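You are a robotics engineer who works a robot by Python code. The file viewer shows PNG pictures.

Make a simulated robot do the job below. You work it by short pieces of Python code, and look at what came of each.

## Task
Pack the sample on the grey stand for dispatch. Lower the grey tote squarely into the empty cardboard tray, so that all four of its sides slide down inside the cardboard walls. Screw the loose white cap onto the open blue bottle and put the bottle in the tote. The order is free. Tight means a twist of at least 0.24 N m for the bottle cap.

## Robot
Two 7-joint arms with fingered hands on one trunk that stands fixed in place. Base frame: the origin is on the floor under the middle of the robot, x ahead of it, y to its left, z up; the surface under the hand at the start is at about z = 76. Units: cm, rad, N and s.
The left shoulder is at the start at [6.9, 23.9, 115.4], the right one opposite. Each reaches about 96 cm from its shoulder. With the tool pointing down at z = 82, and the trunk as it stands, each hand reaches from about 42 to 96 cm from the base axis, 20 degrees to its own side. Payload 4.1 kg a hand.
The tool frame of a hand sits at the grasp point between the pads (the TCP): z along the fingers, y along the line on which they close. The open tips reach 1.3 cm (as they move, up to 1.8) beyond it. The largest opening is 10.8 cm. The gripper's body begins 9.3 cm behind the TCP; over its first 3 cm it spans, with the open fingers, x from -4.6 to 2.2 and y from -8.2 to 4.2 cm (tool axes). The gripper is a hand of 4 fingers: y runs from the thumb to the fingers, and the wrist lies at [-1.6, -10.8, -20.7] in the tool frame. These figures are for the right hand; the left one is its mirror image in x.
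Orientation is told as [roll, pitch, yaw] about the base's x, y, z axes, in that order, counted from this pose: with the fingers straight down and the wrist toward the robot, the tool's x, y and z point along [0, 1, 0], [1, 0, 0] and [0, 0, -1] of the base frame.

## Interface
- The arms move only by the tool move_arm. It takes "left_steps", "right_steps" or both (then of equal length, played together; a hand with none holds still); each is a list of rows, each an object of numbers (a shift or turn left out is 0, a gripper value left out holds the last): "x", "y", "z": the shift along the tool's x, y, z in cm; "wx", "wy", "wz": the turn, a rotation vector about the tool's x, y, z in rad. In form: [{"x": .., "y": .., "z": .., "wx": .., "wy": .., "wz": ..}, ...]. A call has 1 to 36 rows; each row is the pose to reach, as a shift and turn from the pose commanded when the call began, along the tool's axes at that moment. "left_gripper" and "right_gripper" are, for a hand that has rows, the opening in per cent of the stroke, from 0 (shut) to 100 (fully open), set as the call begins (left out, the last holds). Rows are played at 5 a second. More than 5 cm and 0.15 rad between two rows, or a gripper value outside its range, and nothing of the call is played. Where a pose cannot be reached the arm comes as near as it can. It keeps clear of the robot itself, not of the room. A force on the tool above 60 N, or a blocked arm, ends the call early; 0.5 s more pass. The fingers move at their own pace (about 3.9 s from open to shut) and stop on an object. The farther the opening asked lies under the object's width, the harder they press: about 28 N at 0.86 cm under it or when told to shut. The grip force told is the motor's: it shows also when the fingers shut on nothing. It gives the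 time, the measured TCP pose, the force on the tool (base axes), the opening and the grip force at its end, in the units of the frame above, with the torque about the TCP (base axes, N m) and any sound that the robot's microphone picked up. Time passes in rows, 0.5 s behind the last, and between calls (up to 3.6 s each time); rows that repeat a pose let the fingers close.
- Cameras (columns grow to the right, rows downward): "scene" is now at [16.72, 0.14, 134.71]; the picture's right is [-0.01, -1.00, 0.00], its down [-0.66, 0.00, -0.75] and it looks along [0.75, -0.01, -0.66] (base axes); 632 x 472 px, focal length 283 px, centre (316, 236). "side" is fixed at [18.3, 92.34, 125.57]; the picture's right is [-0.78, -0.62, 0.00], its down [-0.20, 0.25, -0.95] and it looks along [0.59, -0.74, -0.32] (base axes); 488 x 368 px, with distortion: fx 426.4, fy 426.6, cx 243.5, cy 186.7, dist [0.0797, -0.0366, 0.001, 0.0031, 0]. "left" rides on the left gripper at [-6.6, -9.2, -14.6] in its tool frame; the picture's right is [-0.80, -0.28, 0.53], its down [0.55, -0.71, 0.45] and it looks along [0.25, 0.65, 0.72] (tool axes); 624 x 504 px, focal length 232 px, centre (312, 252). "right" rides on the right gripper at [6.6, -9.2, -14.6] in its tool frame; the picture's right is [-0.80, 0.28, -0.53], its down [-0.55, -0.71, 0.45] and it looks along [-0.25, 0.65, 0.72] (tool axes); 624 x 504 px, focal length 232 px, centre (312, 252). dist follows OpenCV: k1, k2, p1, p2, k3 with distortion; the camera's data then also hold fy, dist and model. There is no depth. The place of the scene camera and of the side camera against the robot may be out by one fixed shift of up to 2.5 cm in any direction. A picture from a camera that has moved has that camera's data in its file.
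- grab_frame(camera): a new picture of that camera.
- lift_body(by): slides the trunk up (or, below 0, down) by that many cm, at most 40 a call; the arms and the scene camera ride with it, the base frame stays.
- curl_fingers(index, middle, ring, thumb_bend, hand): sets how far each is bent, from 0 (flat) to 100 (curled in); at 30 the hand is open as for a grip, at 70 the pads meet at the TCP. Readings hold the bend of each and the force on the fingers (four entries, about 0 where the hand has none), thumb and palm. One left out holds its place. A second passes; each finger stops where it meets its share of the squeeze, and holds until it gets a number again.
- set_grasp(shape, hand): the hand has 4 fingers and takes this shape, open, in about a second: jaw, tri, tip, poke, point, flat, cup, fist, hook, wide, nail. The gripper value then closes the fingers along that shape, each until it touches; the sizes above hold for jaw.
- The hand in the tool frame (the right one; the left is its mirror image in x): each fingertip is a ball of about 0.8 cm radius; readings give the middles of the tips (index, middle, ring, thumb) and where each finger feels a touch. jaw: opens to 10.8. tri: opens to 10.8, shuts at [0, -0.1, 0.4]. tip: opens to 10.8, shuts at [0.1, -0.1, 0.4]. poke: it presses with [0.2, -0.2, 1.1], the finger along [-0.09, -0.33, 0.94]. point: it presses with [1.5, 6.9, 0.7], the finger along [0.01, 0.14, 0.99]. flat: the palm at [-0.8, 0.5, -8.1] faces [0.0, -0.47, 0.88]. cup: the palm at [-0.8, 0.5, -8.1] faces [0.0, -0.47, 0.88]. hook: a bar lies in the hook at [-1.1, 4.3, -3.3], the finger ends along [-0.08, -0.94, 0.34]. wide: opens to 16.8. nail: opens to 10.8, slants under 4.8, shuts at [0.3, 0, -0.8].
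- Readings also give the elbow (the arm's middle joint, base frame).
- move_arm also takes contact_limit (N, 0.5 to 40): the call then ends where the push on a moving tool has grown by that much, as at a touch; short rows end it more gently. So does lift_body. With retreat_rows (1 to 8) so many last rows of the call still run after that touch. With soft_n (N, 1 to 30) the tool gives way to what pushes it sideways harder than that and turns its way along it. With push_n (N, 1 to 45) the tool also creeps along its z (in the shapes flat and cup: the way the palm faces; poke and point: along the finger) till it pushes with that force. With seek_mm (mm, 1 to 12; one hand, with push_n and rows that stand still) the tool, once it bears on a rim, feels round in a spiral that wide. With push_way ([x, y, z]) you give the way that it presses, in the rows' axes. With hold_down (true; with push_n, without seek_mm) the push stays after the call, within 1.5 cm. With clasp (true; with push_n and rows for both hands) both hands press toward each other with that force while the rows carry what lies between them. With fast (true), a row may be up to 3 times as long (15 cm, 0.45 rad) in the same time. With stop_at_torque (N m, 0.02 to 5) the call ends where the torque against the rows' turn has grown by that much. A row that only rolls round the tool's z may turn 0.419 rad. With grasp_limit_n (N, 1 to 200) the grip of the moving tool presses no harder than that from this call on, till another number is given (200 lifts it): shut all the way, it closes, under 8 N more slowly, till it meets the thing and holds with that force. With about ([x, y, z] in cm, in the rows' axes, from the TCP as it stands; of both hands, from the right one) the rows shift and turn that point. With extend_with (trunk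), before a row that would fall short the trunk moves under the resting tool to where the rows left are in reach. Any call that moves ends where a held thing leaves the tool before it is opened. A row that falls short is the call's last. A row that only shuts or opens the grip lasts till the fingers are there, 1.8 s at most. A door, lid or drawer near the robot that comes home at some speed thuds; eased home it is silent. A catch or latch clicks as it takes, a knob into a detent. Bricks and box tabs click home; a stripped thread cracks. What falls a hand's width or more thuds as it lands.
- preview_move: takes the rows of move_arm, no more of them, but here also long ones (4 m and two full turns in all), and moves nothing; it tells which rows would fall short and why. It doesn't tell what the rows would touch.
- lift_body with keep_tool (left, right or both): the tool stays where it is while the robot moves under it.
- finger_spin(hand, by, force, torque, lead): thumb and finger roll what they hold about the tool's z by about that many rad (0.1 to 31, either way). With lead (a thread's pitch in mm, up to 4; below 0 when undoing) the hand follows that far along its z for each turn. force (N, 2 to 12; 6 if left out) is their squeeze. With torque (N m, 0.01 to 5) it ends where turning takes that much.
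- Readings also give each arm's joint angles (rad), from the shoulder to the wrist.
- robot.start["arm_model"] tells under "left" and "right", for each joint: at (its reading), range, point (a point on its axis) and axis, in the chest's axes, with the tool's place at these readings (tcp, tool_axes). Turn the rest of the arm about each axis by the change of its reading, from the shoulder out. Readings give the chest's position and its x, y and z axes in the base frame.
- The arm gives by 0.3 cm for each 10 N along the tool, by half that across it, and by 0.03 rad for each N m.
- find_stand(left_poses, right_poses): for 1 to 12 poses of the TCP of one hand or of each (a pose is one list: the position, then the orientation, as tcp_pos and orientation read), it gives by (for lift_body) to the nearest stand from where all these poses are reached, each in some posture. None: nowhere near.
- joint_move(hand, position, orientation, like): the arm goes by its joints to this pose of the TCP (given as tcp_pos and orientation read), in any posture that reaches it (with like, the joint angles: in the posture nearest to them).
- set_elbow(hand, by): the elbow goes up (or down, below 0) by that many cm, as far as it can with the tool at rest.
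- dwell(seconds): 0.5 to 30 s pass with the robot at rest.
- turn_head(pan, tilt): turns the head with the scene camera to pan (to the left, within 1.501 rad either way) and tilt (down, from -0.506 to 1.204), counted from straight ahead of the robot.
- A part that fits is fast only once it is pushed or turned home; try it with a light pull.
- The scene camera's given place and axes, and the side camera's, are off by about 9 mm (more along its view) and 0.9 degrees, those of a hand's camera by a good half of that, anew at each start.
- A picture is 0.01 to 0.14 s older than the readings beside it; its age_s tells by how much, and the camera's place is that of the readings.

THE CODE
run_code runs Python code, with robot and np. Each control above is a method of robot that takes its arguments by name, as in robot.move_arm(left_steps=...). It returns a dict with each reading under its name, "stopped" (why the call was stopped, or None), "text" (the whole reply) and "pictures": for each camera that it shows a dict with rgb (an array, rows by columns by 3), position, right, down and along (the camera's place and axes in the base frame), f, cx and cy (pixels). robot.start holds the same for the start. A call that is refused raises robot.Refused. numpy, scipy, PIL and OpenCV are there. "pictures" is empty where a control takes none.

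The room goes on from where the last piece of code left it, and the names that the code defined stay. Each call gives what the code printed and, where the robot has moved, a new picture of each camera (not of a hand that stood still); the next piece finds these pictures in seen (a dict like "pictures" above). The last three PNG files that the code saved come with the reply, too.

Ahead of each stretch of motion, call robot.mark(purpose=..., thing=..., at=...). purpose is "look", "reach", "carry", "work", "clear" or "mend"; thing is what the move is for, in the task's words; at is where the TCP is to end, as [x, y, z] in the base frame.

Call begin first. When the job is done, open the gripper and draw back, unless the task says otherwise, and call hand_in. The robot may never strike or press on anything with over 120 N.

Request:
begin()

```text
The code runs in /workdir/runs/start0.
time_s: 0.0
left_tcp_pos: [43.79, 42.23, 113.46]
left_orientation: [-0.002, 0.0, 0.001]
left_wrist_force: [0.5, 0.3, 0.1]
left_ft_torque: [0.0, -0.01, -0.04]
left_gripper_width: 10.76
left_gripper_force: 0.0
left_shape: jaw
left_bend: [30.0, 30.0, 30.0, 30.0]
left_finger forces: [0.0, 0.0, 0.1, 0.1, 0.0, 0.0]
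left_fingertips: [[-0.87, 6.09, 0.38], [1.0, 6.22, 0.39], [2.8, 6.2, 0.08], [0.76, -6.09, 0.13]]
left_joint angles: [-0.054, 1.639, 0.641, 2.03, -1.543, 1.489, -2.655]
left_elbow: [9.01, 62.06, 119.59]
right_tcp_pos: [67.38, -0.5, 119.25]
right_orientation: [0.0, 0.001, -0.001]
right_wrist_force: [0.5, 0.1, 0.2]
right_ft_torque: [0.0, 0.03, 0.02]
right_gripper_width: 10.8
right_gripper_force: 0.1
right_shape: jaw
right_bend: [30.0, 30.0, 30.0, 30.0]
right_finger forces: [0.0, 0.1, 0.1, 0.1, 0.1, 0.0]
right_fingertips: [[0.83, 6.14, 0.4], [-0.97, 6.22, 0.41], [-2.81, 6.24, 0.0], [-0.69, -6.12, 0.13]]
right_joint angles: [1.885, 0.728, -1.215, 1.333, -1.773, 1.506, -2.124]
right_elbow: [43.0, -32.46, 133.81]
trunk travel left (down, up): [-66.1, 27.9]
chest position: [0.42, 0.09, 115.4]
chest axes: [[1.0, 0.0, -0.0035], [0.0, 1.0, -0.0017], [0.0035, 0.0017, 1.0]]
head pan, tilt: [-0.009, 0.721]
at 0 s; pictures: scene, right, left, side
```

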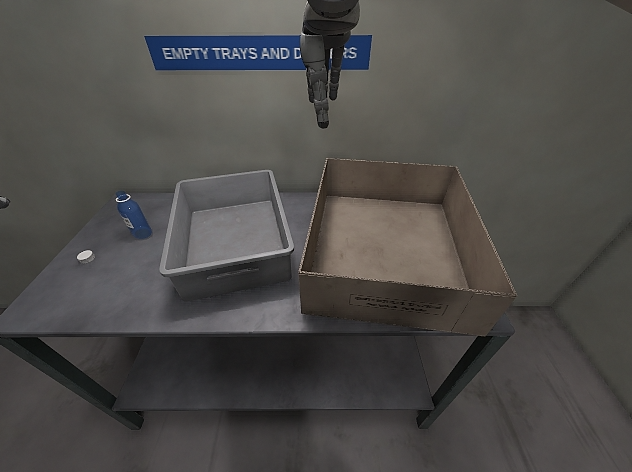

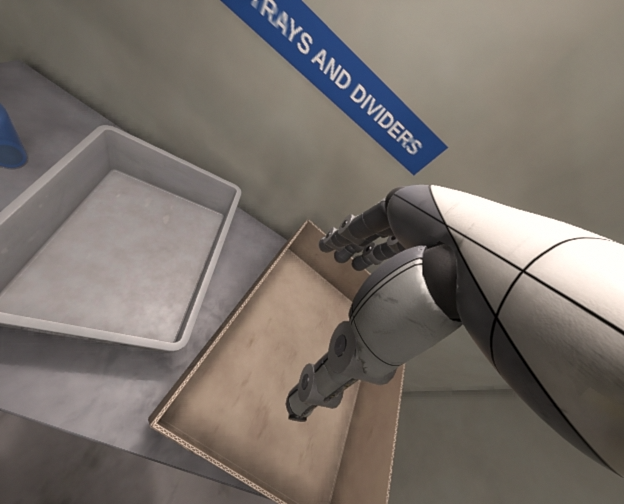

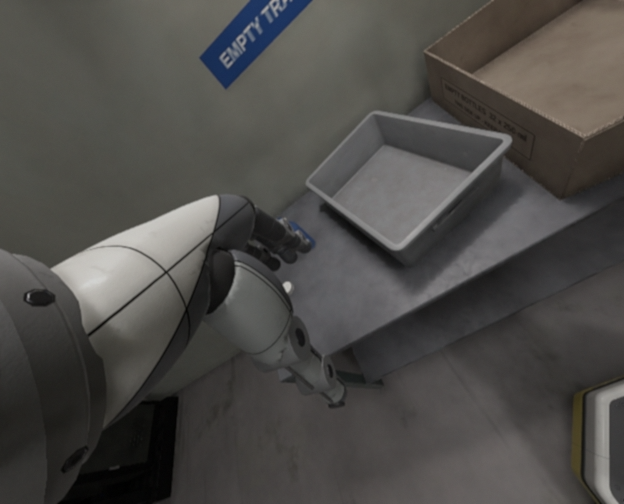

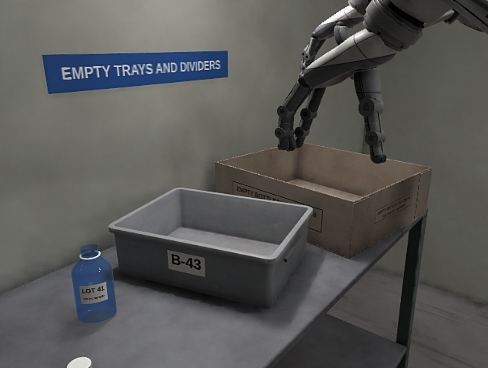

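```python
import numpy as np, cv2, json
from PIL import Image
S=robot.start
print(S.keys())
P0=S['pictures']
for k,v in P0.items():
    print(k,{a:(b if a!='rgb' else b.shape) for a,b in v.items()})
print(json.dumps(S['arm_model']))
def save(im,name,s=3,box=None):
    a=im['rgb'] if isinstance(im,dict) else im
    if box: a=a[box[1]:box[3],box[0]:box[2]]
    a=cv2.resize(np.ascontiguousarray(a),None,fx=s,fy=s,interpolation=cv2.INTER_CUBIC)
    Image.fromarray(a).save(name)
save(P0['scene'],'a.png',3,(40,130,560,360))
save(P0['side'],'b.png',3)
```

```text
dict_keys(['stopped', 'text', 'time_s', 'left_tcp_pos', 'left_orientation', 'left_wrist_force', 'left_ft_torque', 'left_gripper_width', 'left_gripper_force', 'left_shape', 'left_bend', 'left_finger forces', 'left_fingertips', 'left_joint angles', 'left_elbow', 'right_tcp_pos', 'right_orientation', 'right_wrist_force', 'right_ft_torque', 'right_gripper_width', 'right_gripper_force', 'right_shape', 'right_bend', 'right_finger forces', 'right_fingertips', 'right_joint angles', 'right_elbow', 'trunk travel left (down, up)', 'chest position', 'chest axes', 'head pan, tilt', 'pictures', 'arm_model'])
scene {'position': array([ 16.72,   0.14, 134.71]), 'right': array([-0.0085, -1.    ,  0.0018]), 'down': array([-0.6628,  0.0043, -0.7488]), 'along': array([ 0.7487, -0.0076, -0.6628]), 'f': 283.2, 'cx': 316.0, 'cy': 236.0, 'age_s': 0.02, 'rgb': (472, 632, 3)}
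right {'position': array([ 58.17,   6.29, 133.9 ]), 'right': array([ 0.2851, -0.7964,  0.5334]), 'down': array([-0.7058, -0.5509, -0.4453]), 'along': array([ 0.6486, -0.2495, -0.7191]), 'f': 232.5, 'cx': 312.0, 'cy': 252.0, 'age_s': 0.037, 'rgb': (504, 624, 3)}
left {'position': array([ 34.74,  35.69, 127.92]), 'right': array([-0.2819, -0.7983, -0.5322]), 'down': array([-0.7047,  0.5487, -0.4498]), 'along': array([ 0.6511,  0.2482, -0.7172]), 'f': 232.5, 'cx': 312.0, 'cy': 252.0, 'age_s': 0.039, 'rgb': (504, 624, 3)}
side {'position': array([ 18.3 ,  92.34, 125.57]), 'right': array([-0.7849, -0.6196,  0.    ]), 'down': array([-0.1975,  0.2503, -0.9478]), 'along': array([ 0.5872, -0.744 , -0.3188]), 'f': 426.4, 'cx': 243.5, 'cy': 186.7, 'fy': 426.6, 'dist': array([ 0.0797, -0.0366,  0.001 ,  0.0031,  0.    ]), 'model': 'radial', 'age_s': 0.102, 'rgb': (368, 488, 3)}
{"left": {"at": [-0.05463, 1.63852, 0.64123, 2.03052, -1.54287, 1.48911, -2.65482], "range": [[-1.15192, 2.96706], [-0.40143, 2.56563], [-2.56563, 2.56563], [0.03491, 2.51327], [-2.86234, 2.86234], [-2.00713, 2.00713], [-3.00197, 3.00197]], "point": [[6.6, 16.36, 0.08], [6.48, 23.72, 0.1], [6.33, 35.18, 0.9], [8.61, 61.83, 4.52], [17.65, 59.66, 10.44], [32.05, 43.41, 19.09], [35.39, 43.42, 14.72]], "axis": [[0.001, -0.9548, -0.2972], [0.9987, 0.0162, -0.0487], [0.0128, -0.9975, -0.0697], [0.5575, 0.065, -0.8276], [-0.7496, 0.4679, -0.4682], [0.3722, 0.8829, 0.2863], [-0.6067, -0.002, 0.7949]], "slides": [false, false, false, false, false, false, false], "tcp": [43.0, 41.84, -1.55], "tool_axes": [[0.0004, 1.0, 0.0029], [1.0, -0.0004, 0.0061], [0.0061, 0.0029, -1.0]]}, "right": {"at": [1.88565, 0.7271, -1.2144, 1.33396, -1.77256, 1.50709, -2.12476], "range": [[-1.15192, 2.96706], [-0.40143, 2.56563], [-2.56563,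 2.56563], [0.03491, 2.51327], [-2.86234, 2.86234], [-2.00713, 2.00713], [-3.00197, 3.00197]], "point": [[6.6, -16.77, 0.02], [8.66, -23.29, 2.74], [18.58, -26.89, 7.27], [42.56, -32.29, 18.41], [49.83, -24.99, 22.33], [55.66, -2.52, 25.04], [58.99, -2.5, 20.66]], "axis": [[-0.001, -0.9559, 0.2938], [0.3129, -0.2794, -0.9078], [0.864, -0.3132, 0.3942], [-0.4309, -0.0549, 0.9007], [0.456, 0.8481, 0.2698], [-0.6766, 0.5272, -0.5141], [0.6061, 0.0023, -0.7954]], "slides": [false, false, false, false, false, false, false], "tcp": [66.59, -0.84, 4.41], "tool_axes": [[-0.0003, 1.0, 0.0026], [1.0, 0.0003, 0.0054], [0.0054, 0.0026, -1.0]]}}
at 0 s; pictures: a.png, b.png
```

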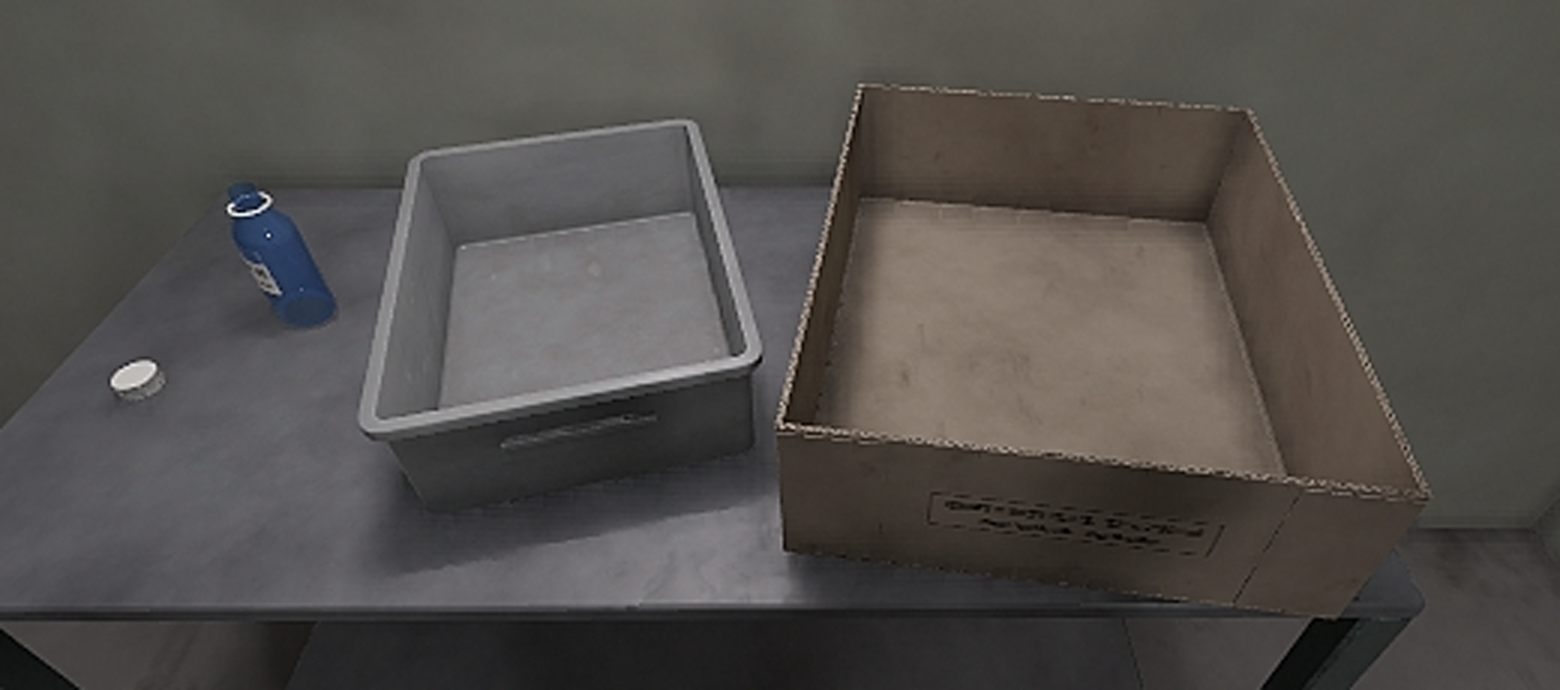

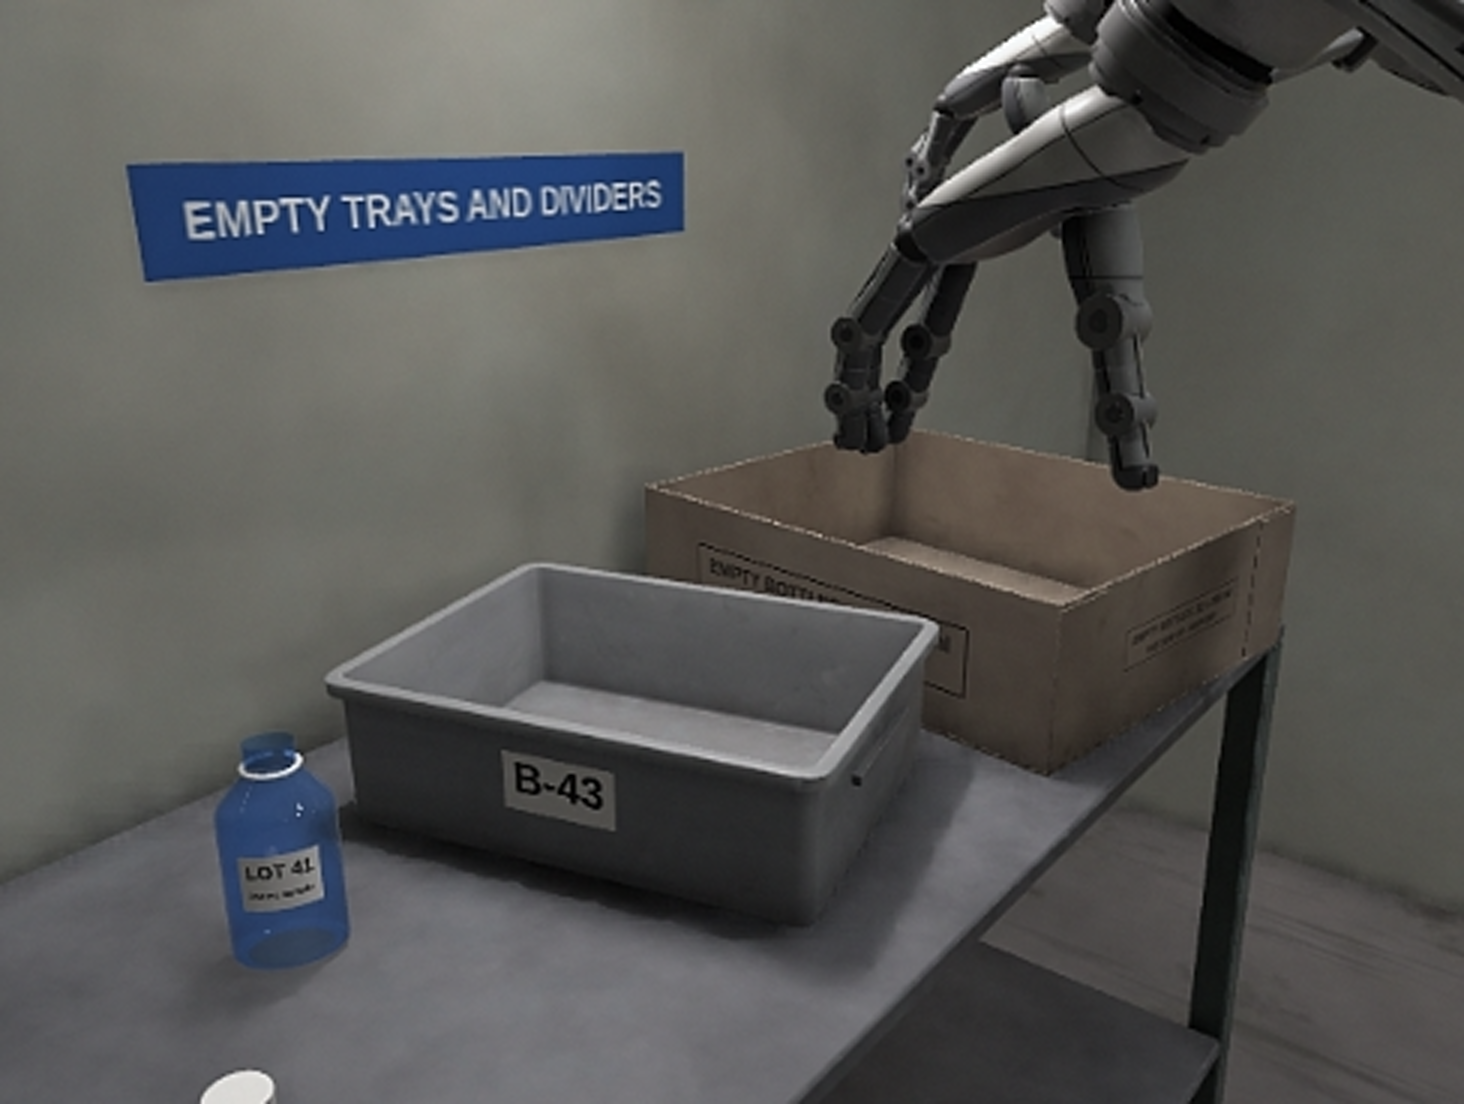

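```python
save(P0['right'],'a.png',3,(0,60,470,504))
save(P0['left'],'b.png',4,(260,0,624,320))
```

```text
at 0 s; pictures: a.png, b.png
```

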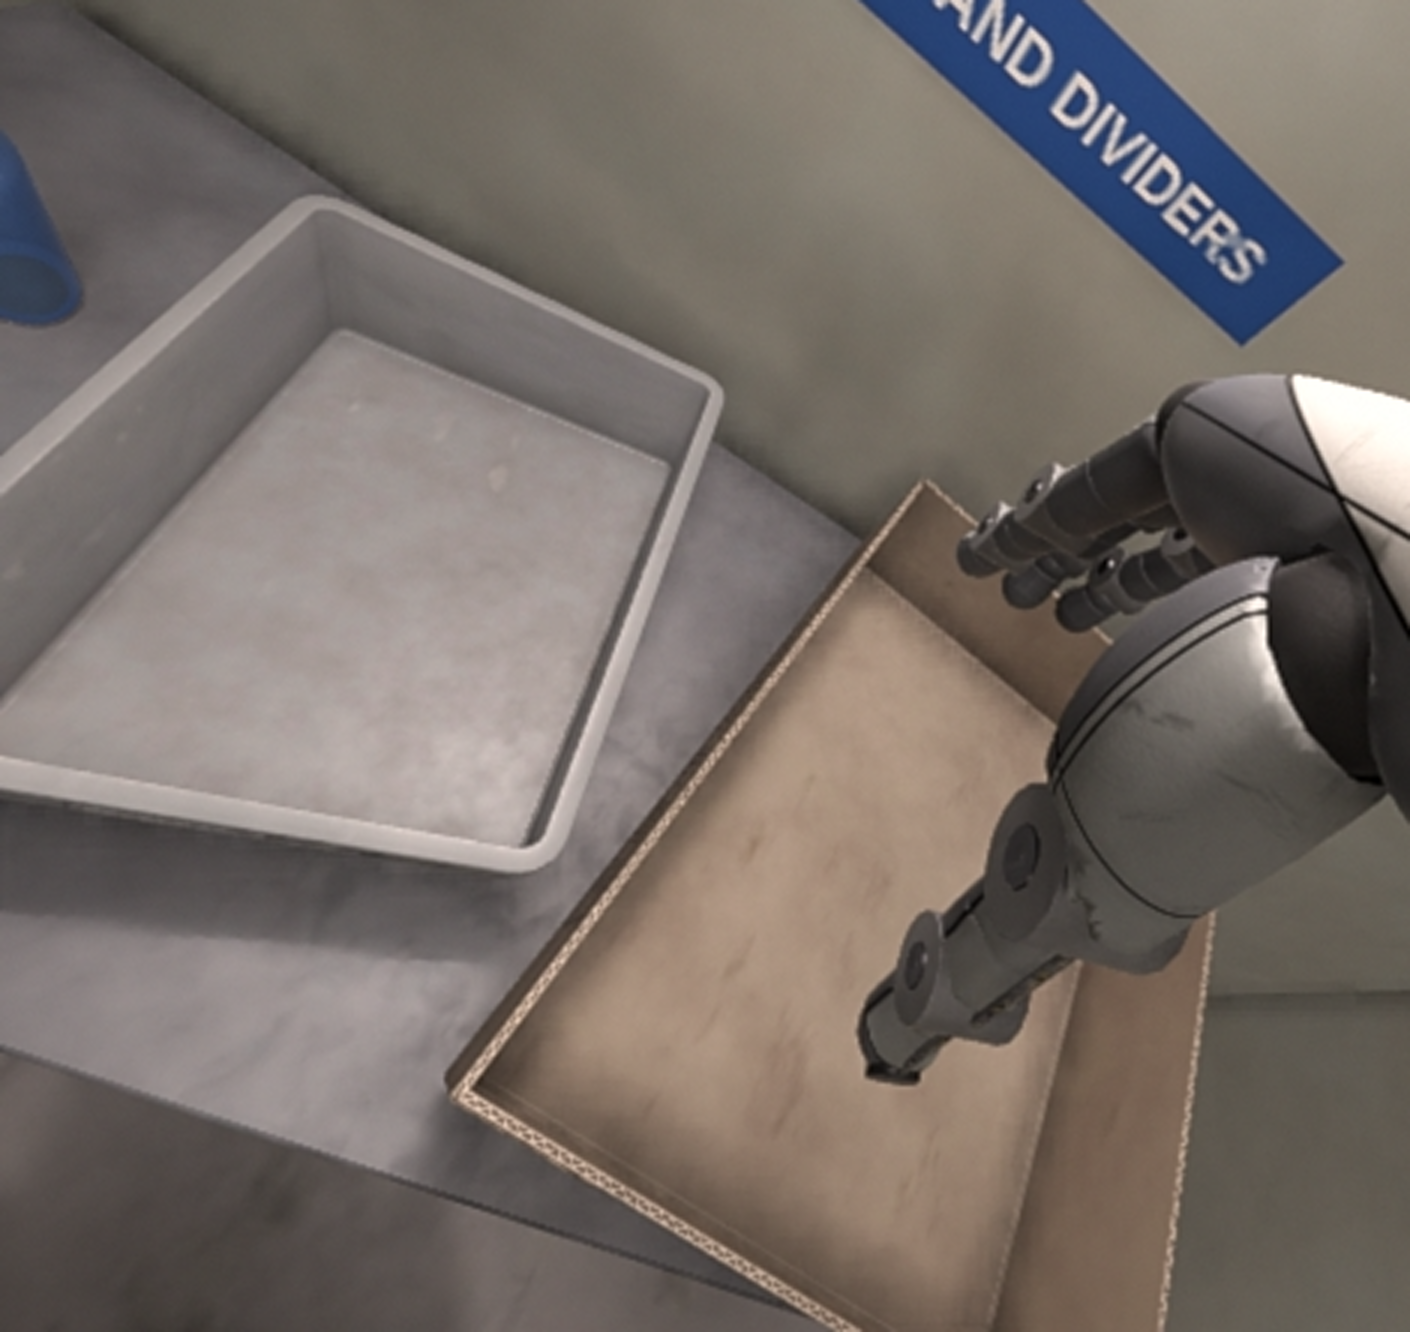

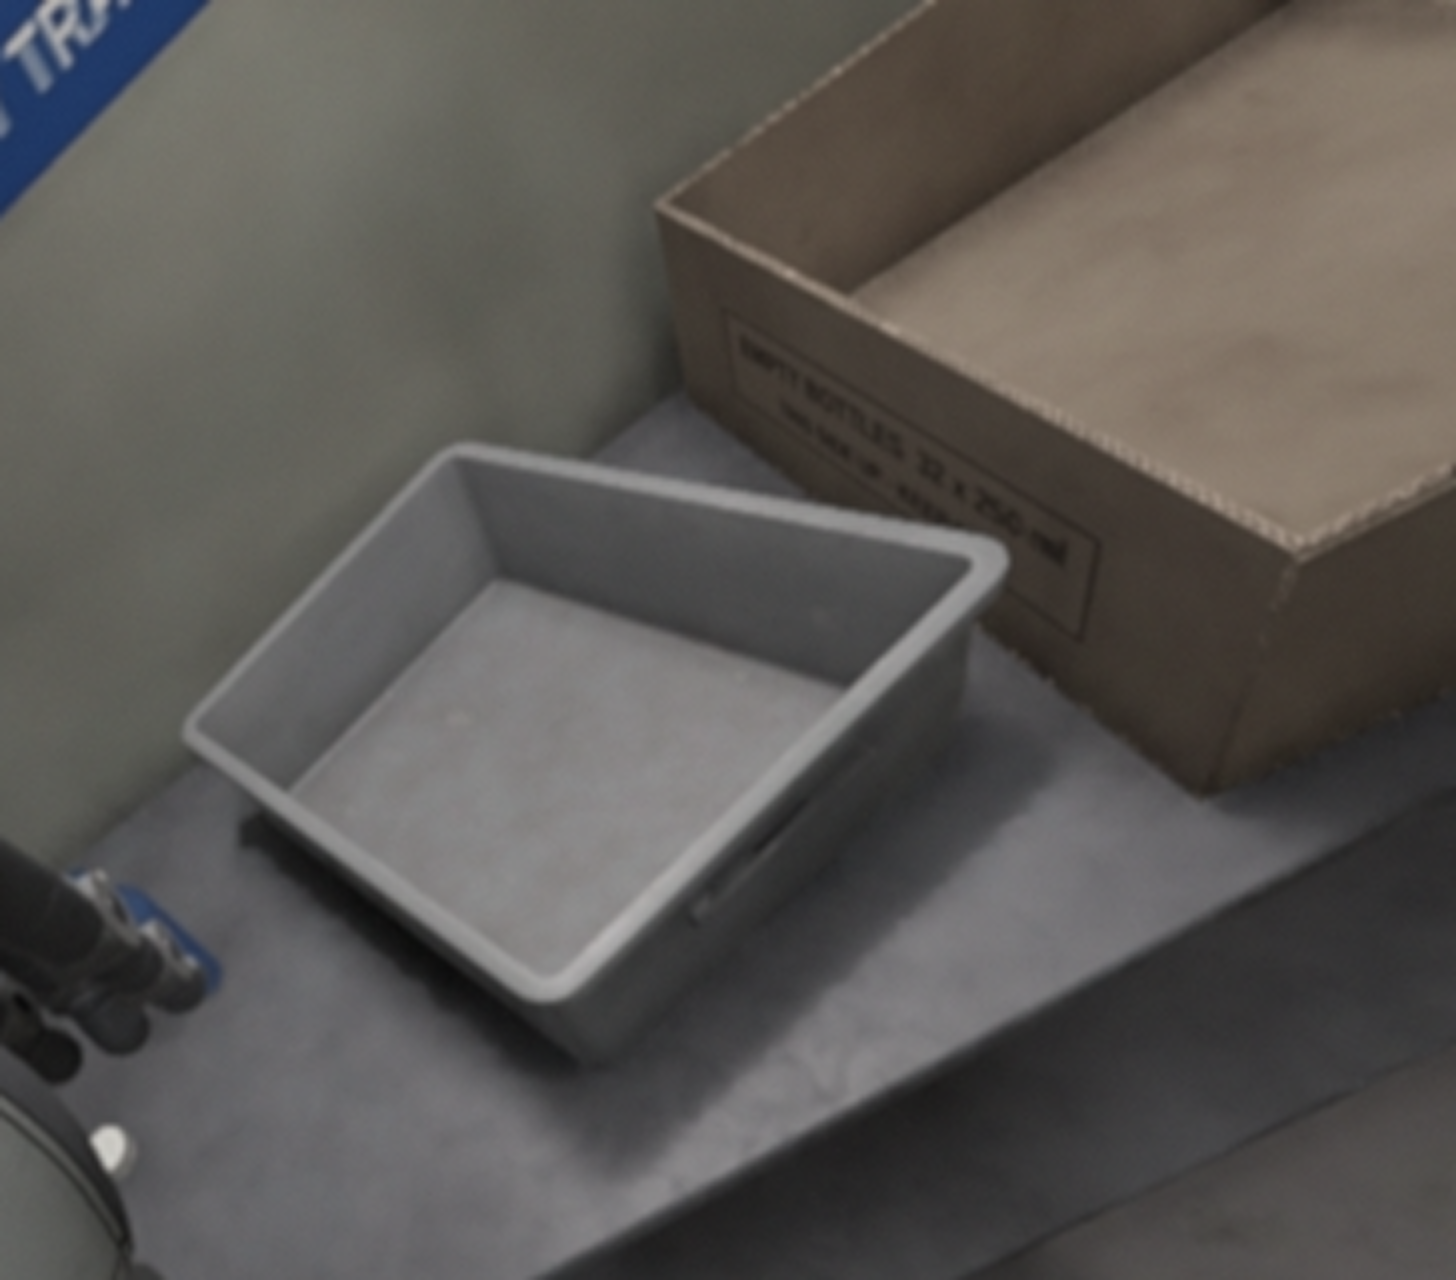

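```python
from scipy.spatial.transform import Rotation as Rot
from scipy.optimize import least_squares
def camR(c): return np.array([c['right'],c['down'],c['along']])
def proj(c,X):
    X=np.atleast_2d(np.array(X,float)); q=(X-c['position'])@camR(c).T
    x=q[:,0]/q[:,2]; y=q[:,1]/q[:,2]; o=0
    if 'dist' in c:
        k1,k2,p1,p2,k3=c['dist']; r=x*x+y*y; g=1+k1*r+k2*r*r+k3*r**3
        x,y=x*g+2*p1*x*y+p2*(r+2*x*x), y*g+p1*(r+2*y*y)+2*p2*x*y; o=0.5
    return np.c_[c['f']*x+c['cx']+o,c.get('fy',c['f'])*y+c['cy']+o]
def ray(c,u,v):
    if 'dist' in c:
        K=np.array([[c['f'],0,c['cx']+.5],[0,c['fy'],c['cy']+.5],[0,0,1]])
        x,y=cv2.undistortPoints(np.array([[[u,v]]],float),K,np.array(c['dist']))[0,0]
    else: x,y=(u-c['cx'])/c['f'],(v-c['cy'])/c['f']
    d=camR(c).T@np.array([x,y,1]); return d/np.linalg.norm(d)
def onz(c,u,v,z):
    d=ray(c,u,v); return c['position']+d*(z-c['position'][2])/d[2]
def tri(obs):
    A=np.zeros((3,3));b=np.zeros(3)
    for c,u,v in obs:
        d=ray(c,u,v);M=np.eye(3)-np.outer(d,d);A+=M;b+=M@c['position']
    X=np.linalg.solve(A,b); return X,[np.round(proj(c,X)[0]-[u,v],1) for c,u,v in obs]
def adj(c,p):
    d=dict(c); R=Rot.from_rotvec(p[3:6]).as_matrix()
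    d['position']=c['position']+p[:3]
    for k in('right','down','along'): d[k]=R@c[k]
    return d
sc=lambda x,y:('scene',40+x/3,130+y/3)
sd=lambda x,y:('side',x/3,y/3)
rt=lambda x,y:('right',x/3,60+y/3)
lf=lambda x,y:('left',260+x/4,y/4)
O={'TFL':[sc(859,85),sd(645,486),rt(926,480),lf(655,207)],
'TFR':[sc(1251,110)],
'TNR':[sc(1432,497),sd(1296,502)],
'TNL':[sc(777,429),sd(1060,608),rt(451,1099),lf(1299,562)],
'BNL':[sc(783,549),sd(1050,774),lf(1207,797)],
'BNR':[sc(1340,617)],
'iFL':[sc(420,163),sd(344,680),rt(320,209),lf(201,731)],
'iFR':[sc(687,126),sd(536,568),rt(708,392),lf(458,458)],
'iNR':[sc(747,353),sd(921,625),rt(538,845),lf(976,562)],
'iNL':[sc(380,417),sd(812,766),lf(548,974)],
'fFL':[sc(457,247),rt(341,330)],
'fFR':[sc(694,212),sd(544,681),rt(671,465),lf(497,580)],
'signR_b':[('scene',369.5,69.8),sd(684,231),rt(1242,346)],
'signR_t':[('scene',372,35),sd(684,152),rt(1345,263)],
'signL_b':[('scene',155.5,70),sd(146,282),('left',225,89)],
'signL_t':[('scene',144.5,36),sd(127,165),('left',199.5,56.5)],
}
for k,o in O.items():
    if len(o)>1:
        X,e=tri([(P0[c],u,v) for c,u,v in o]); print(k,X.round(1),e)
```

```text
TFL [106.8  -4.1  90.2] [array([-0.3,  0.5]), array([-1.5, -0.5]), array([-0.7, -0.4]), array([ 2.8, -1.8])]
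TNR [ 50.7 -39.6  89.7] [array([-0.8, -3.7]), array([2. , 1.6])]
TNL [56.2  3.3 90.1] [array([-0.2, -2.2]), array([0.2, 1.1]), array([-0.3, -4.8]), array([ 8.4, -0.2])]
BNL [56.2  3.4 75.9] [array([-0.2, -2.9]), array([-1.1,  0.8]), array([5.3, 2.1])]
iFL [94.8 42.1 87.6] [array([0.8, 0.1]), array([-1.7, -1.7]), array([-1.2,  1.9]), array([-0.1,  0.2])]
iFR [102.6  15.5  87.3] [array([-0.9,  0.8]), array([-1.1, -0.8]), array([0.4, 0.7]), array([ 0.9, -0.9])]
iNR [66.8  6.2 87.1] [array([-0.1, -1.5]), array([-0.5,  0.5]), array([-0.4, -2.1]), array([4.6, 0.7])]
iNL [59.4 32.7 87.9] [array([ 0.2, -2. ]), array([-1.9, -0.9]), array([3.1, 3.1])]
fFL [95.3 41.8 76.2] [array([0.2, 0.1]), array([-0.3, -0.3])]
fFR [102.3  15.8  76.1] [array([-0.8,  0.1]), array([-2. , -0.9]), array([-0.2,  0.5]), array([ 2.2, -0.5])]
signR_b [111.  -16.1 115.8] [array([-0.9,  1.5]), array([-1., -2.]), array([0.4, 2.5])]
signR_t [110.4 -15.8 124.1] [array([-0.8,  2.5]), array([-0.9, -2.9]), array([-0.2,  2.5])]
signL_b [108.6  45.1 115.9] [array([0.4, 2.9]), array([-1.5, -3.8]), array([ 0.8, -0.3])]
signL_t [108.8  44.9 123.7] [array([1.3, 4. ]), array([-1.1, -3.9]), array([-0.3, -0.6])]
at 0 s; pictures: none, as the robot has not moved
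```

```python
R0=np.array([[0,1,0],[1,0,0],[0,0,-1.]]).T
def ori2R(o): return Rot.from_euler('xyz',o).as_matrix()@R0
def R2ori(R): return Rot.from_matrix(R@R0.T).as_euler('xyz')
def pose(r,h): return np.array(r[h+'_tcp_pos'],float),ori2R(r[h+'_orientation'])
def tips(r,h):
    p,R=pose(r,h); return p+np.array(r[h+'_fingertips'])@R.T
def crop(c,box,s,pts=None,lines=None,circ=None,gain=1):
    a=c['rgb'][box[1]:box[3],box[0]:box[2]]
    a=cv2.resize(np.ascontiguousarray(a),None,fx=s,fy=s,interpolation=cv2.INTER_CUBIC)
    if gain!=1: a=(255*(a/255.)**(1/gain)).astype(np.uint8)
    T=lambda X:((proj(c,X)-box[:2])*s-.5)
    if pts is not None:
        for q in T(pts): cv2.circle(a,tuple(int(round(x)) for x in q),3,(255,0,0),-1)
    if circ is not None:
        for X,r in circ:
            q=T(X)[0]; d=(np.array(X)-c['position'])@c['along']
            cv2.circle(a,tuple(int(round(x)) for x in q),int(r*c['f']/d*s),(0,255,0),1)
    if lines is not None:
        for L in lines: cv2.polylines(a,[np.round(T(L)*16).astype(np.int32)],False,(255,255,0),1,cv2.LINE_AA,4)
    return a
def put(name,*ims):
    h=max(i.shape[0] for i in ims)
    Image.fromarray(np.hstack([np.pad(i,((0,h-i.shape[0]),(0,4),(0,0))) for i in ims])).save(name)
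tl,tr=tips(S,'left'),tips(S,'right')
cc=[(t,.8) for t in np.r_[tl,tr]]
put('a.png',crop(P0['side'],(265,100,400,175),6,circ=cc,gain=1.5),crop(P0['scene'],(295,70,350,140),8,circ=cc,gain=1.5),crop(P0['scene'],(0,180,30,230),8,circ=cc,gain=1.5))
put('b.png',crop(P0['right'],(270,200,400,440),4,circ=cc[4:],gain=1.5),crop(P0['left'],(240,200,370,440),4,circ=cc[:4],gain=1.5))
```

```text
at 0 s; pictures: a.png, b.png
```

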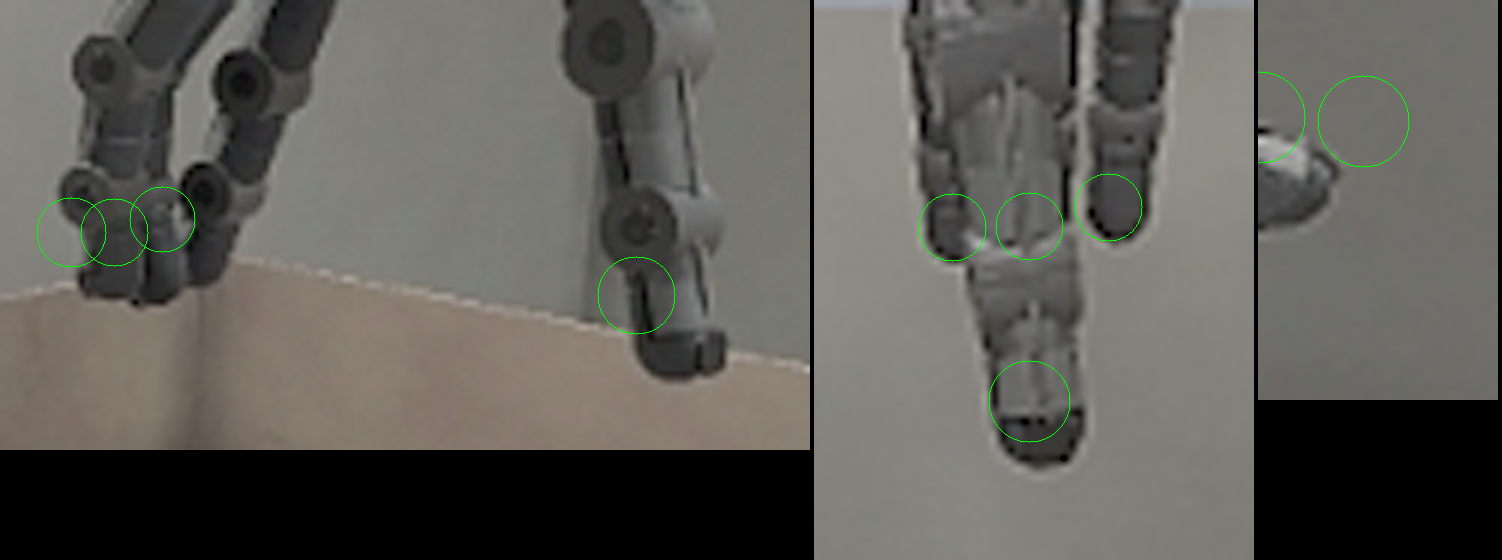

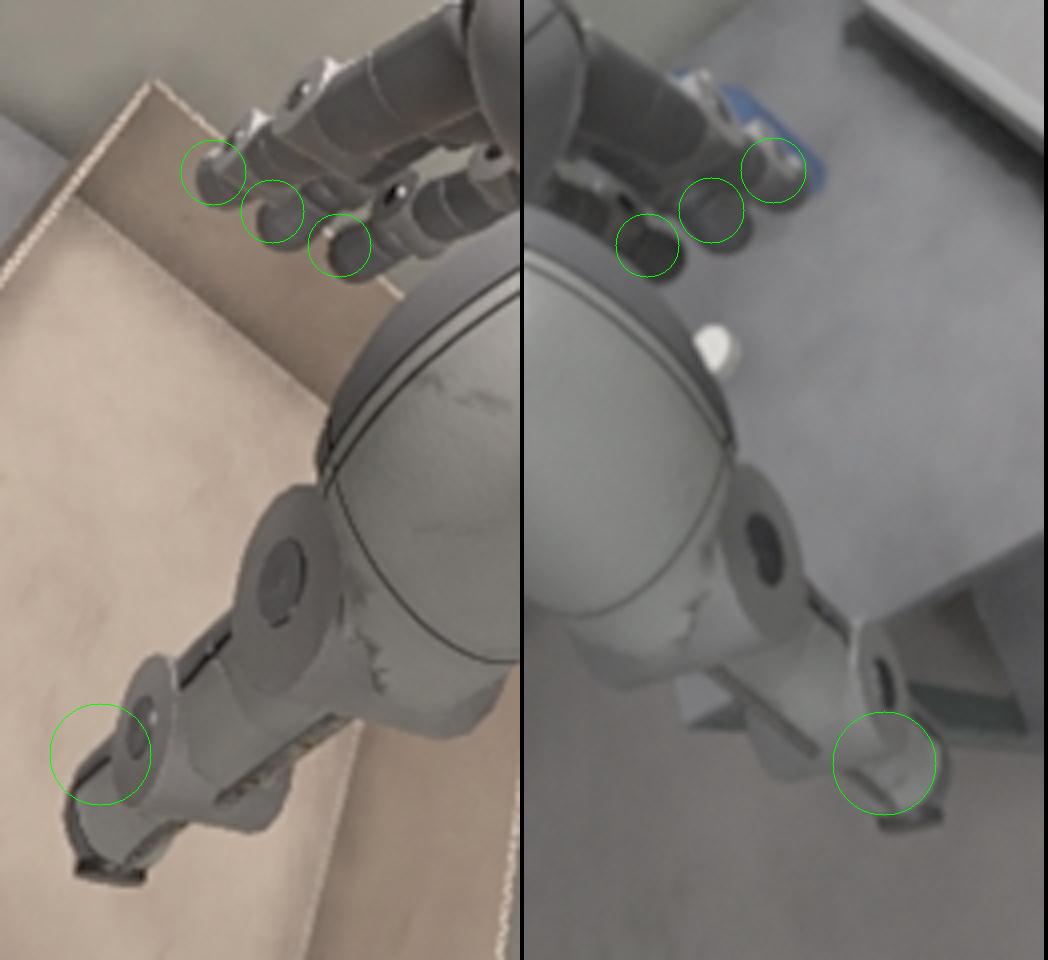

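```python
names=['scene','side','right','left']
K=[('right',tr[0],270+222/4,200+180/4,1.5),('right',tr[1],270+284/4,200+222/4,1.5),('right',tr[2],270+353/4,200+254/4,1.5),('right',tr[3],270+115/4,200+820/4,3),
('left',tl[0],240+255/4,200+183/4,1.5),('left',tl[1],240+198/4,200+224/4,1.5),('left',tl[2],240+136/4,200+256/4,1.5),('left',tl[3],240+376/4,200+768/4,3),
('side',tl[2],265+108/6,100+270/6,1),('side',tl[1],265+152/6,100+275/6,1),('side',tl[0],265+203/6,100+255/6,1),('side',tl[3],265+678/6,100+340/6,1.5),
('scene',tr[0],295+143/8,70+230/8,.7),('scene',tr[2],295+303/8,70+208/8,.7),('scene',tr[3],295+226/8,70+423/8,1),('scene',tl[0],4,202.5,1.5)]
def rect(cx,cy,a,L,W,z):
    u=np.array([np.cos(a),np.sin(a),0]);v=np.array([-np.sin(a),np.cos(a),0]);c=np.array([cx,cy,z])
    return dict(FL=c+u*L/2+v*W/2,FR=c+u*L/2-v*W/2,NR=c-u*L/2-v*W/2,NL=c-u*L/2+v*W/2)
def model(x):
    t=x[24:31];b=x[31:38];pts={}
    for k,v in rect(*t[:6]).items(): pts['i'+k]=v
    for k,v in rect(*t[:3],t[3]+x[50],t[4]+x[50],t[6]).items(): pts['f'+k]=v
    for k,v in rect(*b[:6]).items(): pts['T'+k]=v
    for k,v in rect(*b[:5],b[6]).items(): pts['B'+k]=v
    for i,k in enumerate(['signR_b','signR_t','signL_b','signL_t']): pts[k]=x[38+3*i:41+3*i]
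    return {n:adj(P0[n],x[6*i:6*i+6]) for i,n in enumerate(names)},pts
def res(x):
    C,pts=model(x);r=[]
    for k,o in O.items():
        for c,u,v in o: r+=list((proj(C[c],pts[k])[0]-[u,v])/.6)
    for c,X,u,v,s in K: r+=list((proj(C[c],X)[0]-[u,v])/s)
    for i,n in enumerate(names):
        r+=list(x[6*i:6*i+3]/(1.2 if i<2 else .35))+list(x[6*i+3:6*i+6]/(.012 if i<2 else .007))
    return np.array(r)
x0=np.r_[np.zeros(24),81,24,.26,37,27.5,87.5,76,79,-22,-.14,51,43,90,76,111,-16,116,111,-16,124,109,45,116,109,45,124,0]
sol=least_squares(res,x0,loss='soft_l1');x=sol.x
np.set_printoptions(precision=3,suppress=True,linewidth=160)
print(x[:24].reshape(4,6));print(x[24:31],x[31:38],x[38:]);print(res(x).round(1))
sdv=np.sqrt(np.diag(np.linalg.inv(sol.jac.T@sol.jac)));print(sdv[24:38])
C0,pts=model(x);X0=x.copy()
put('a.png',crop(P0['side'],(55,230,135,368),8,gain=1.4),crop(P0['scene'],(65,180,165,275),9,gain=1.4))
```

```text
[[ 2.239 -0.189 -0.141  0.005  0.007  0.005]
 [ 0.961  1.297  1.263  0.006 -0.003 -0.011]
 [ 0.687  0.038 -0.587  0.007 -0.003 -0.007]
 [-0.148 -0.104  0.673 -0.     0.001 -0.004]]
[81.517 24.099  0.255 36.799 27.197 87.883 76.733] [ 78.501 -20.717  -0.145  50.318  41.43   90.81   76.455] [109.97  -15.272 116.044 109.498 -15.014 124.069 109.688  44.897 116.256 109.868  44.768 124.091  -0.577]
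[ 0.9  0.1 -0.3  0.8 -0.8 -1.   0.7  0.4 -0.5 -0.2  0.1  1.   0.4  0.4 -0.2 -0.2  0.7 -0.  -0.2 -0.3  0.5 -1.7  0.9 -0.3 -0.9 -0.9 -0.6  1.4  0.  -0.2  2.
 -1.5  0.2 -0.1  0.4  1.  -2.1 -1.4 -1.3  0.   0.5  0.4  0.2 -0.6 -2.1 -0.1  0.1 -1.1  0.7 -0.7  0.2 -0.4 -0.3 -0.  -0.2  0.8 -0.9  1.5  1.   2.1  0.5  0.1
 -1.8 -0.  -0.3 -0.1  0.1 -0.4 -0.3  0.8  0.9 -0.3 -1.2 -0.3 -0.4  0.2  0.6  0.9 -0.4  0.5 -0.1 -0.1  0.5  0.  -0.3  0.  -0.2 -0.4  0.8  0.1  0.4  0.1  0.1
 -0.1 -0.6  0.2  0.1  0.3 -0.2 -0.   0.1  0.3 -0.2 -1.1  0.5  0.1 -0.1 -0.3 -0.3  0.2 -0.4 -0.8  0.7  0.4  0.1 -0.7 -0.7  0.3 -0.3 -0.5  0.3  0.3  0.6  0.5
 -0.3 -0.4 -1.6 -0.2  1.9 -0.2 -0.1  0.4  0.6  0.4  0.8  1.1  1.1  0.5 -0.2 -0.9  2.   0.1 -1.7  1.  -0.4 -0.9 -0.4 -0.3  1.9 -0.   0.2 -0.6]
[0.219 0.132 0.004 0.208 0.139 0.189 0.296 0.302 0.178 0.004 0.322 0.234 0.195 0.277]
at 0 s; pictures: a.png
```

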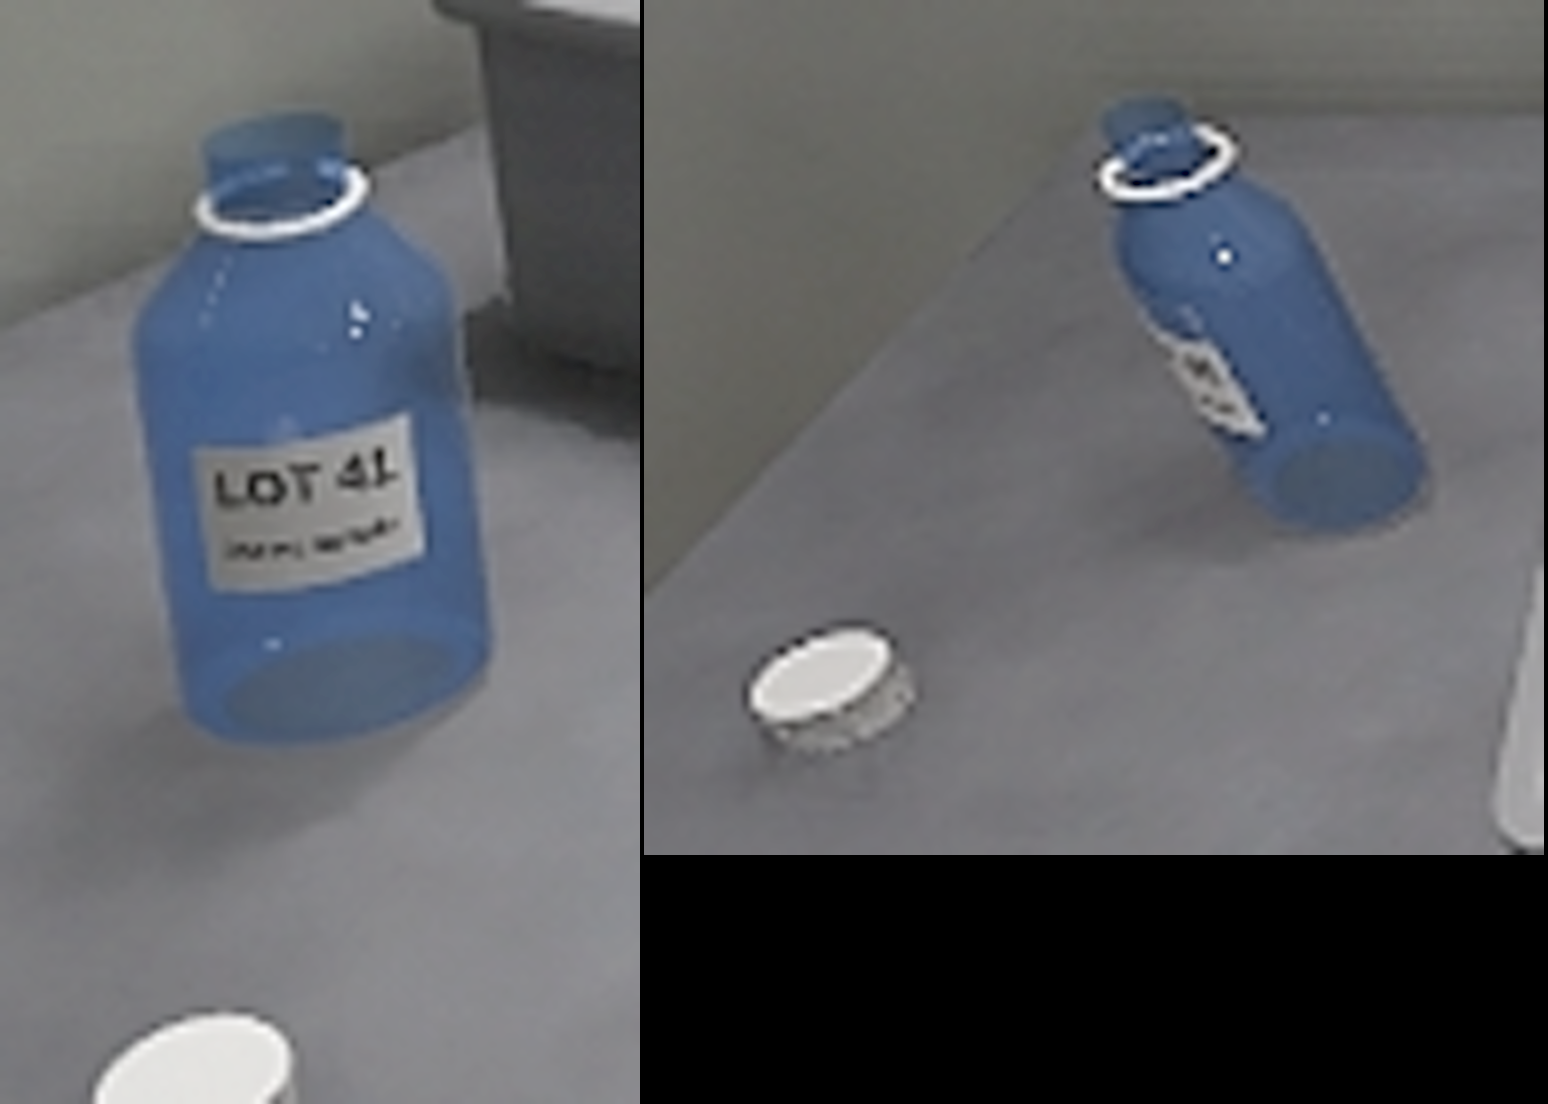

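```python
s1=lambda x,y:(C0['side'],55+x/8,230+y/8)
s2=lambda x,y:(C0['scene'],65+(x-644)/9,180+y/9)
for n,o in dict(ring=[s1(282,199),s2(1168,162)],top=[s1(274,140),s2(1146,120)],bot=[s1(338,683),s2(1336,477),(C0['right'],14/3,60+283/3)],cap=[s1(193,1072),s2(820,675)]).items():
    print(n,tri(o))
def circle(c,r,n=48):
    t=np.linspace(0,2*np.pi,n+1);return np.array(c)+r*np.c_[np.cos(t),np.sin(t),0*t]
for n,(a,b),z in [('ring',((197,212),(369,185)),89.2),('neck',((202,152),(346,127)),90.8),('bot',((185,712),(493,655)),76.5),('cap',((95,1095),(292,1050)),78)]:
    print(n,np.linalg.norm(onz(*s1(*a),z)-onz(*s1(*b),z)))
print('table',[onz(C0['scene'],*p,76.3).round(1) for p in [(0,332),(514,332),(117,192.5),(300,192.5),(40,273)]])
```

```text
ring (array([85.994, 54.392, 89.267]), [array([0.1, 0.1]), array([-0. , -0.1])])
top (array([86.024, 54.39 , 90.791]), [array([0., 0.]), array([-0., -0.])])
bot (array([85.811, 54.549, 76.264]), [array([0.5, 0.3]), array([-0.5, -0.1]), array([ 0.9, -0. ])])
cap (array([74.993, 65.007, 77.748]), [array([0.5, 0.8]), array([-0.1, -0.5])])
ring 3.752693922886725
neck 3.1192516782522874
bot 7.026755026999829
cap 3.645515928535888
table [array([52.2, 71. , 76.3]), array([ 51.5, -44.1,  76.3]), array([108.8,  74.1,  76.3]), array([108.2,   5.8,  76.3]), array([69.5, 74.5, 76.3])]
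at 0 s; pictures: none, as the robot has not moved
```

```python
AM=S['arm_model']
def fk(h,q,dz=0):
    m=AM[h];R=np.eye(3);t=np.zeros(3);pts=[]
    for i in range(7):
        p=np.array(m['point'][i]);a=np.array(m['axis'][i]);a=a/np.linalg.norm(a)
        pts.append(R@p+t)
        Ri=cv2.Rodrigues(a*(q[i]-m['at'][i]))[0]
        t=R@(p-Ri@p)+t;R=R@Ri
    Rc=np.array(S['chest axes']).T;pc=np.array(S['chest position'])+[0,0,dz]
    return Rc@(R@np.array(m['tcp'])+t)+pc,Rc@R@np.array(m['tool_axes']).T,np.array(pts)@Rc.T+pc
for h in('left','right'): print(fk(h,S[h+'_joint angles'])[:2])
def ik(h,p,R,q0,dz=0,w=.02):
    rg=np.array(AM[h]['range']);q0=np.clip(q0,rg[:,0]+.021,rg[:,1]-.021)
    def f(q):
        a,b,_=fk(h,q,dz);return np.r_[a-p,30*Rot.from_matrix(b@R.T).as_rotvec(),w*(q-q0)]
    s=least_squares(f,q0,bounds=(rg[:,0]+.02,rg[:,1]-.02),max_nfev=60);return s.x,np.linalg.norm(s.fun[:6])
Rz=lambda a:Rot.from_rotvec([0,0,a]).as_matrix()
Ry=lambda a:Rot.from_rotvec([0,a,0]).as_matrix()
Rx=lambda a:Rot.from_rotvec([a,0,0]).as_matrix()
def totegrip(c,a,h,s,th,ph=0,z=85,w=13.95):
    sg=1 if h=='left' else -1
    p=np.array([c[0],c[1],z])+Rz(a)@np.array([s,sg*w,0])
    R=Rz(a)@Ry(-th)@Rz(-sg*np.pi/2)@R0@Rx(ph)
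    return p,R
TC,TA=X0[24:26].copy(),X0[26];BC,BA=X0[31:33].copy(),X0[33]
pl=lambda p,R:[float(v) for v in np.r_[p,R2ori(R)]]
for th in(.4,.5,.6,.7):
  for s in (2,3.5,5):
    L=[totegrip(TC,TA,'left',s,th),totegrip(BC,BA,'left',s,th)];Rr=[totegrip(TC,TA,'right',-s,th),totegrip(BC,BA,'right',-s,th)]
    r=robot.find_stand(left_poses=[pl(*a) for a in L],right_poses=[pl(*a) for a in Rr]);print(th,s,r['text'])
put('a.png',crop(P0['side'],(100,210,160,290),8,gain=1.6),crop(P0['side'],(240,195,325,315),8,gain=1.6))
put('b.png',crop(P0['side'],(260,0,488,170),6,gain=1.6))
```

```text
(array([ 43.433,  41.936, 113.658]), array([[ 0.   ,  1.   ,  0.003],
       [ 1.   , -0.   ,  0.002],
       [ 0.002,  0.003, -1.   ]]))
(array([ 67.103,  -0.811, 119.561]), array([[ 0.002,  1.   ,  0.002],
       [ 1.   , -0.002,  0.002],
       [ 0.002,  0.002, -1.   ]]))
0.4 2 by: None
0.4 3.5 by: None
0.4 5 by: None
0.5 2 by: None
0.5 3.5 by: None
0.5 5 by: None
0.6 2 by: None
0.6 3.5 by: None
0.6 5 by: None
0.7 2 by: -10.0
0.7 3.5 by: None
0.7 5 by: None
at 0 s; pictures: scene, side, a.png, b.png
```

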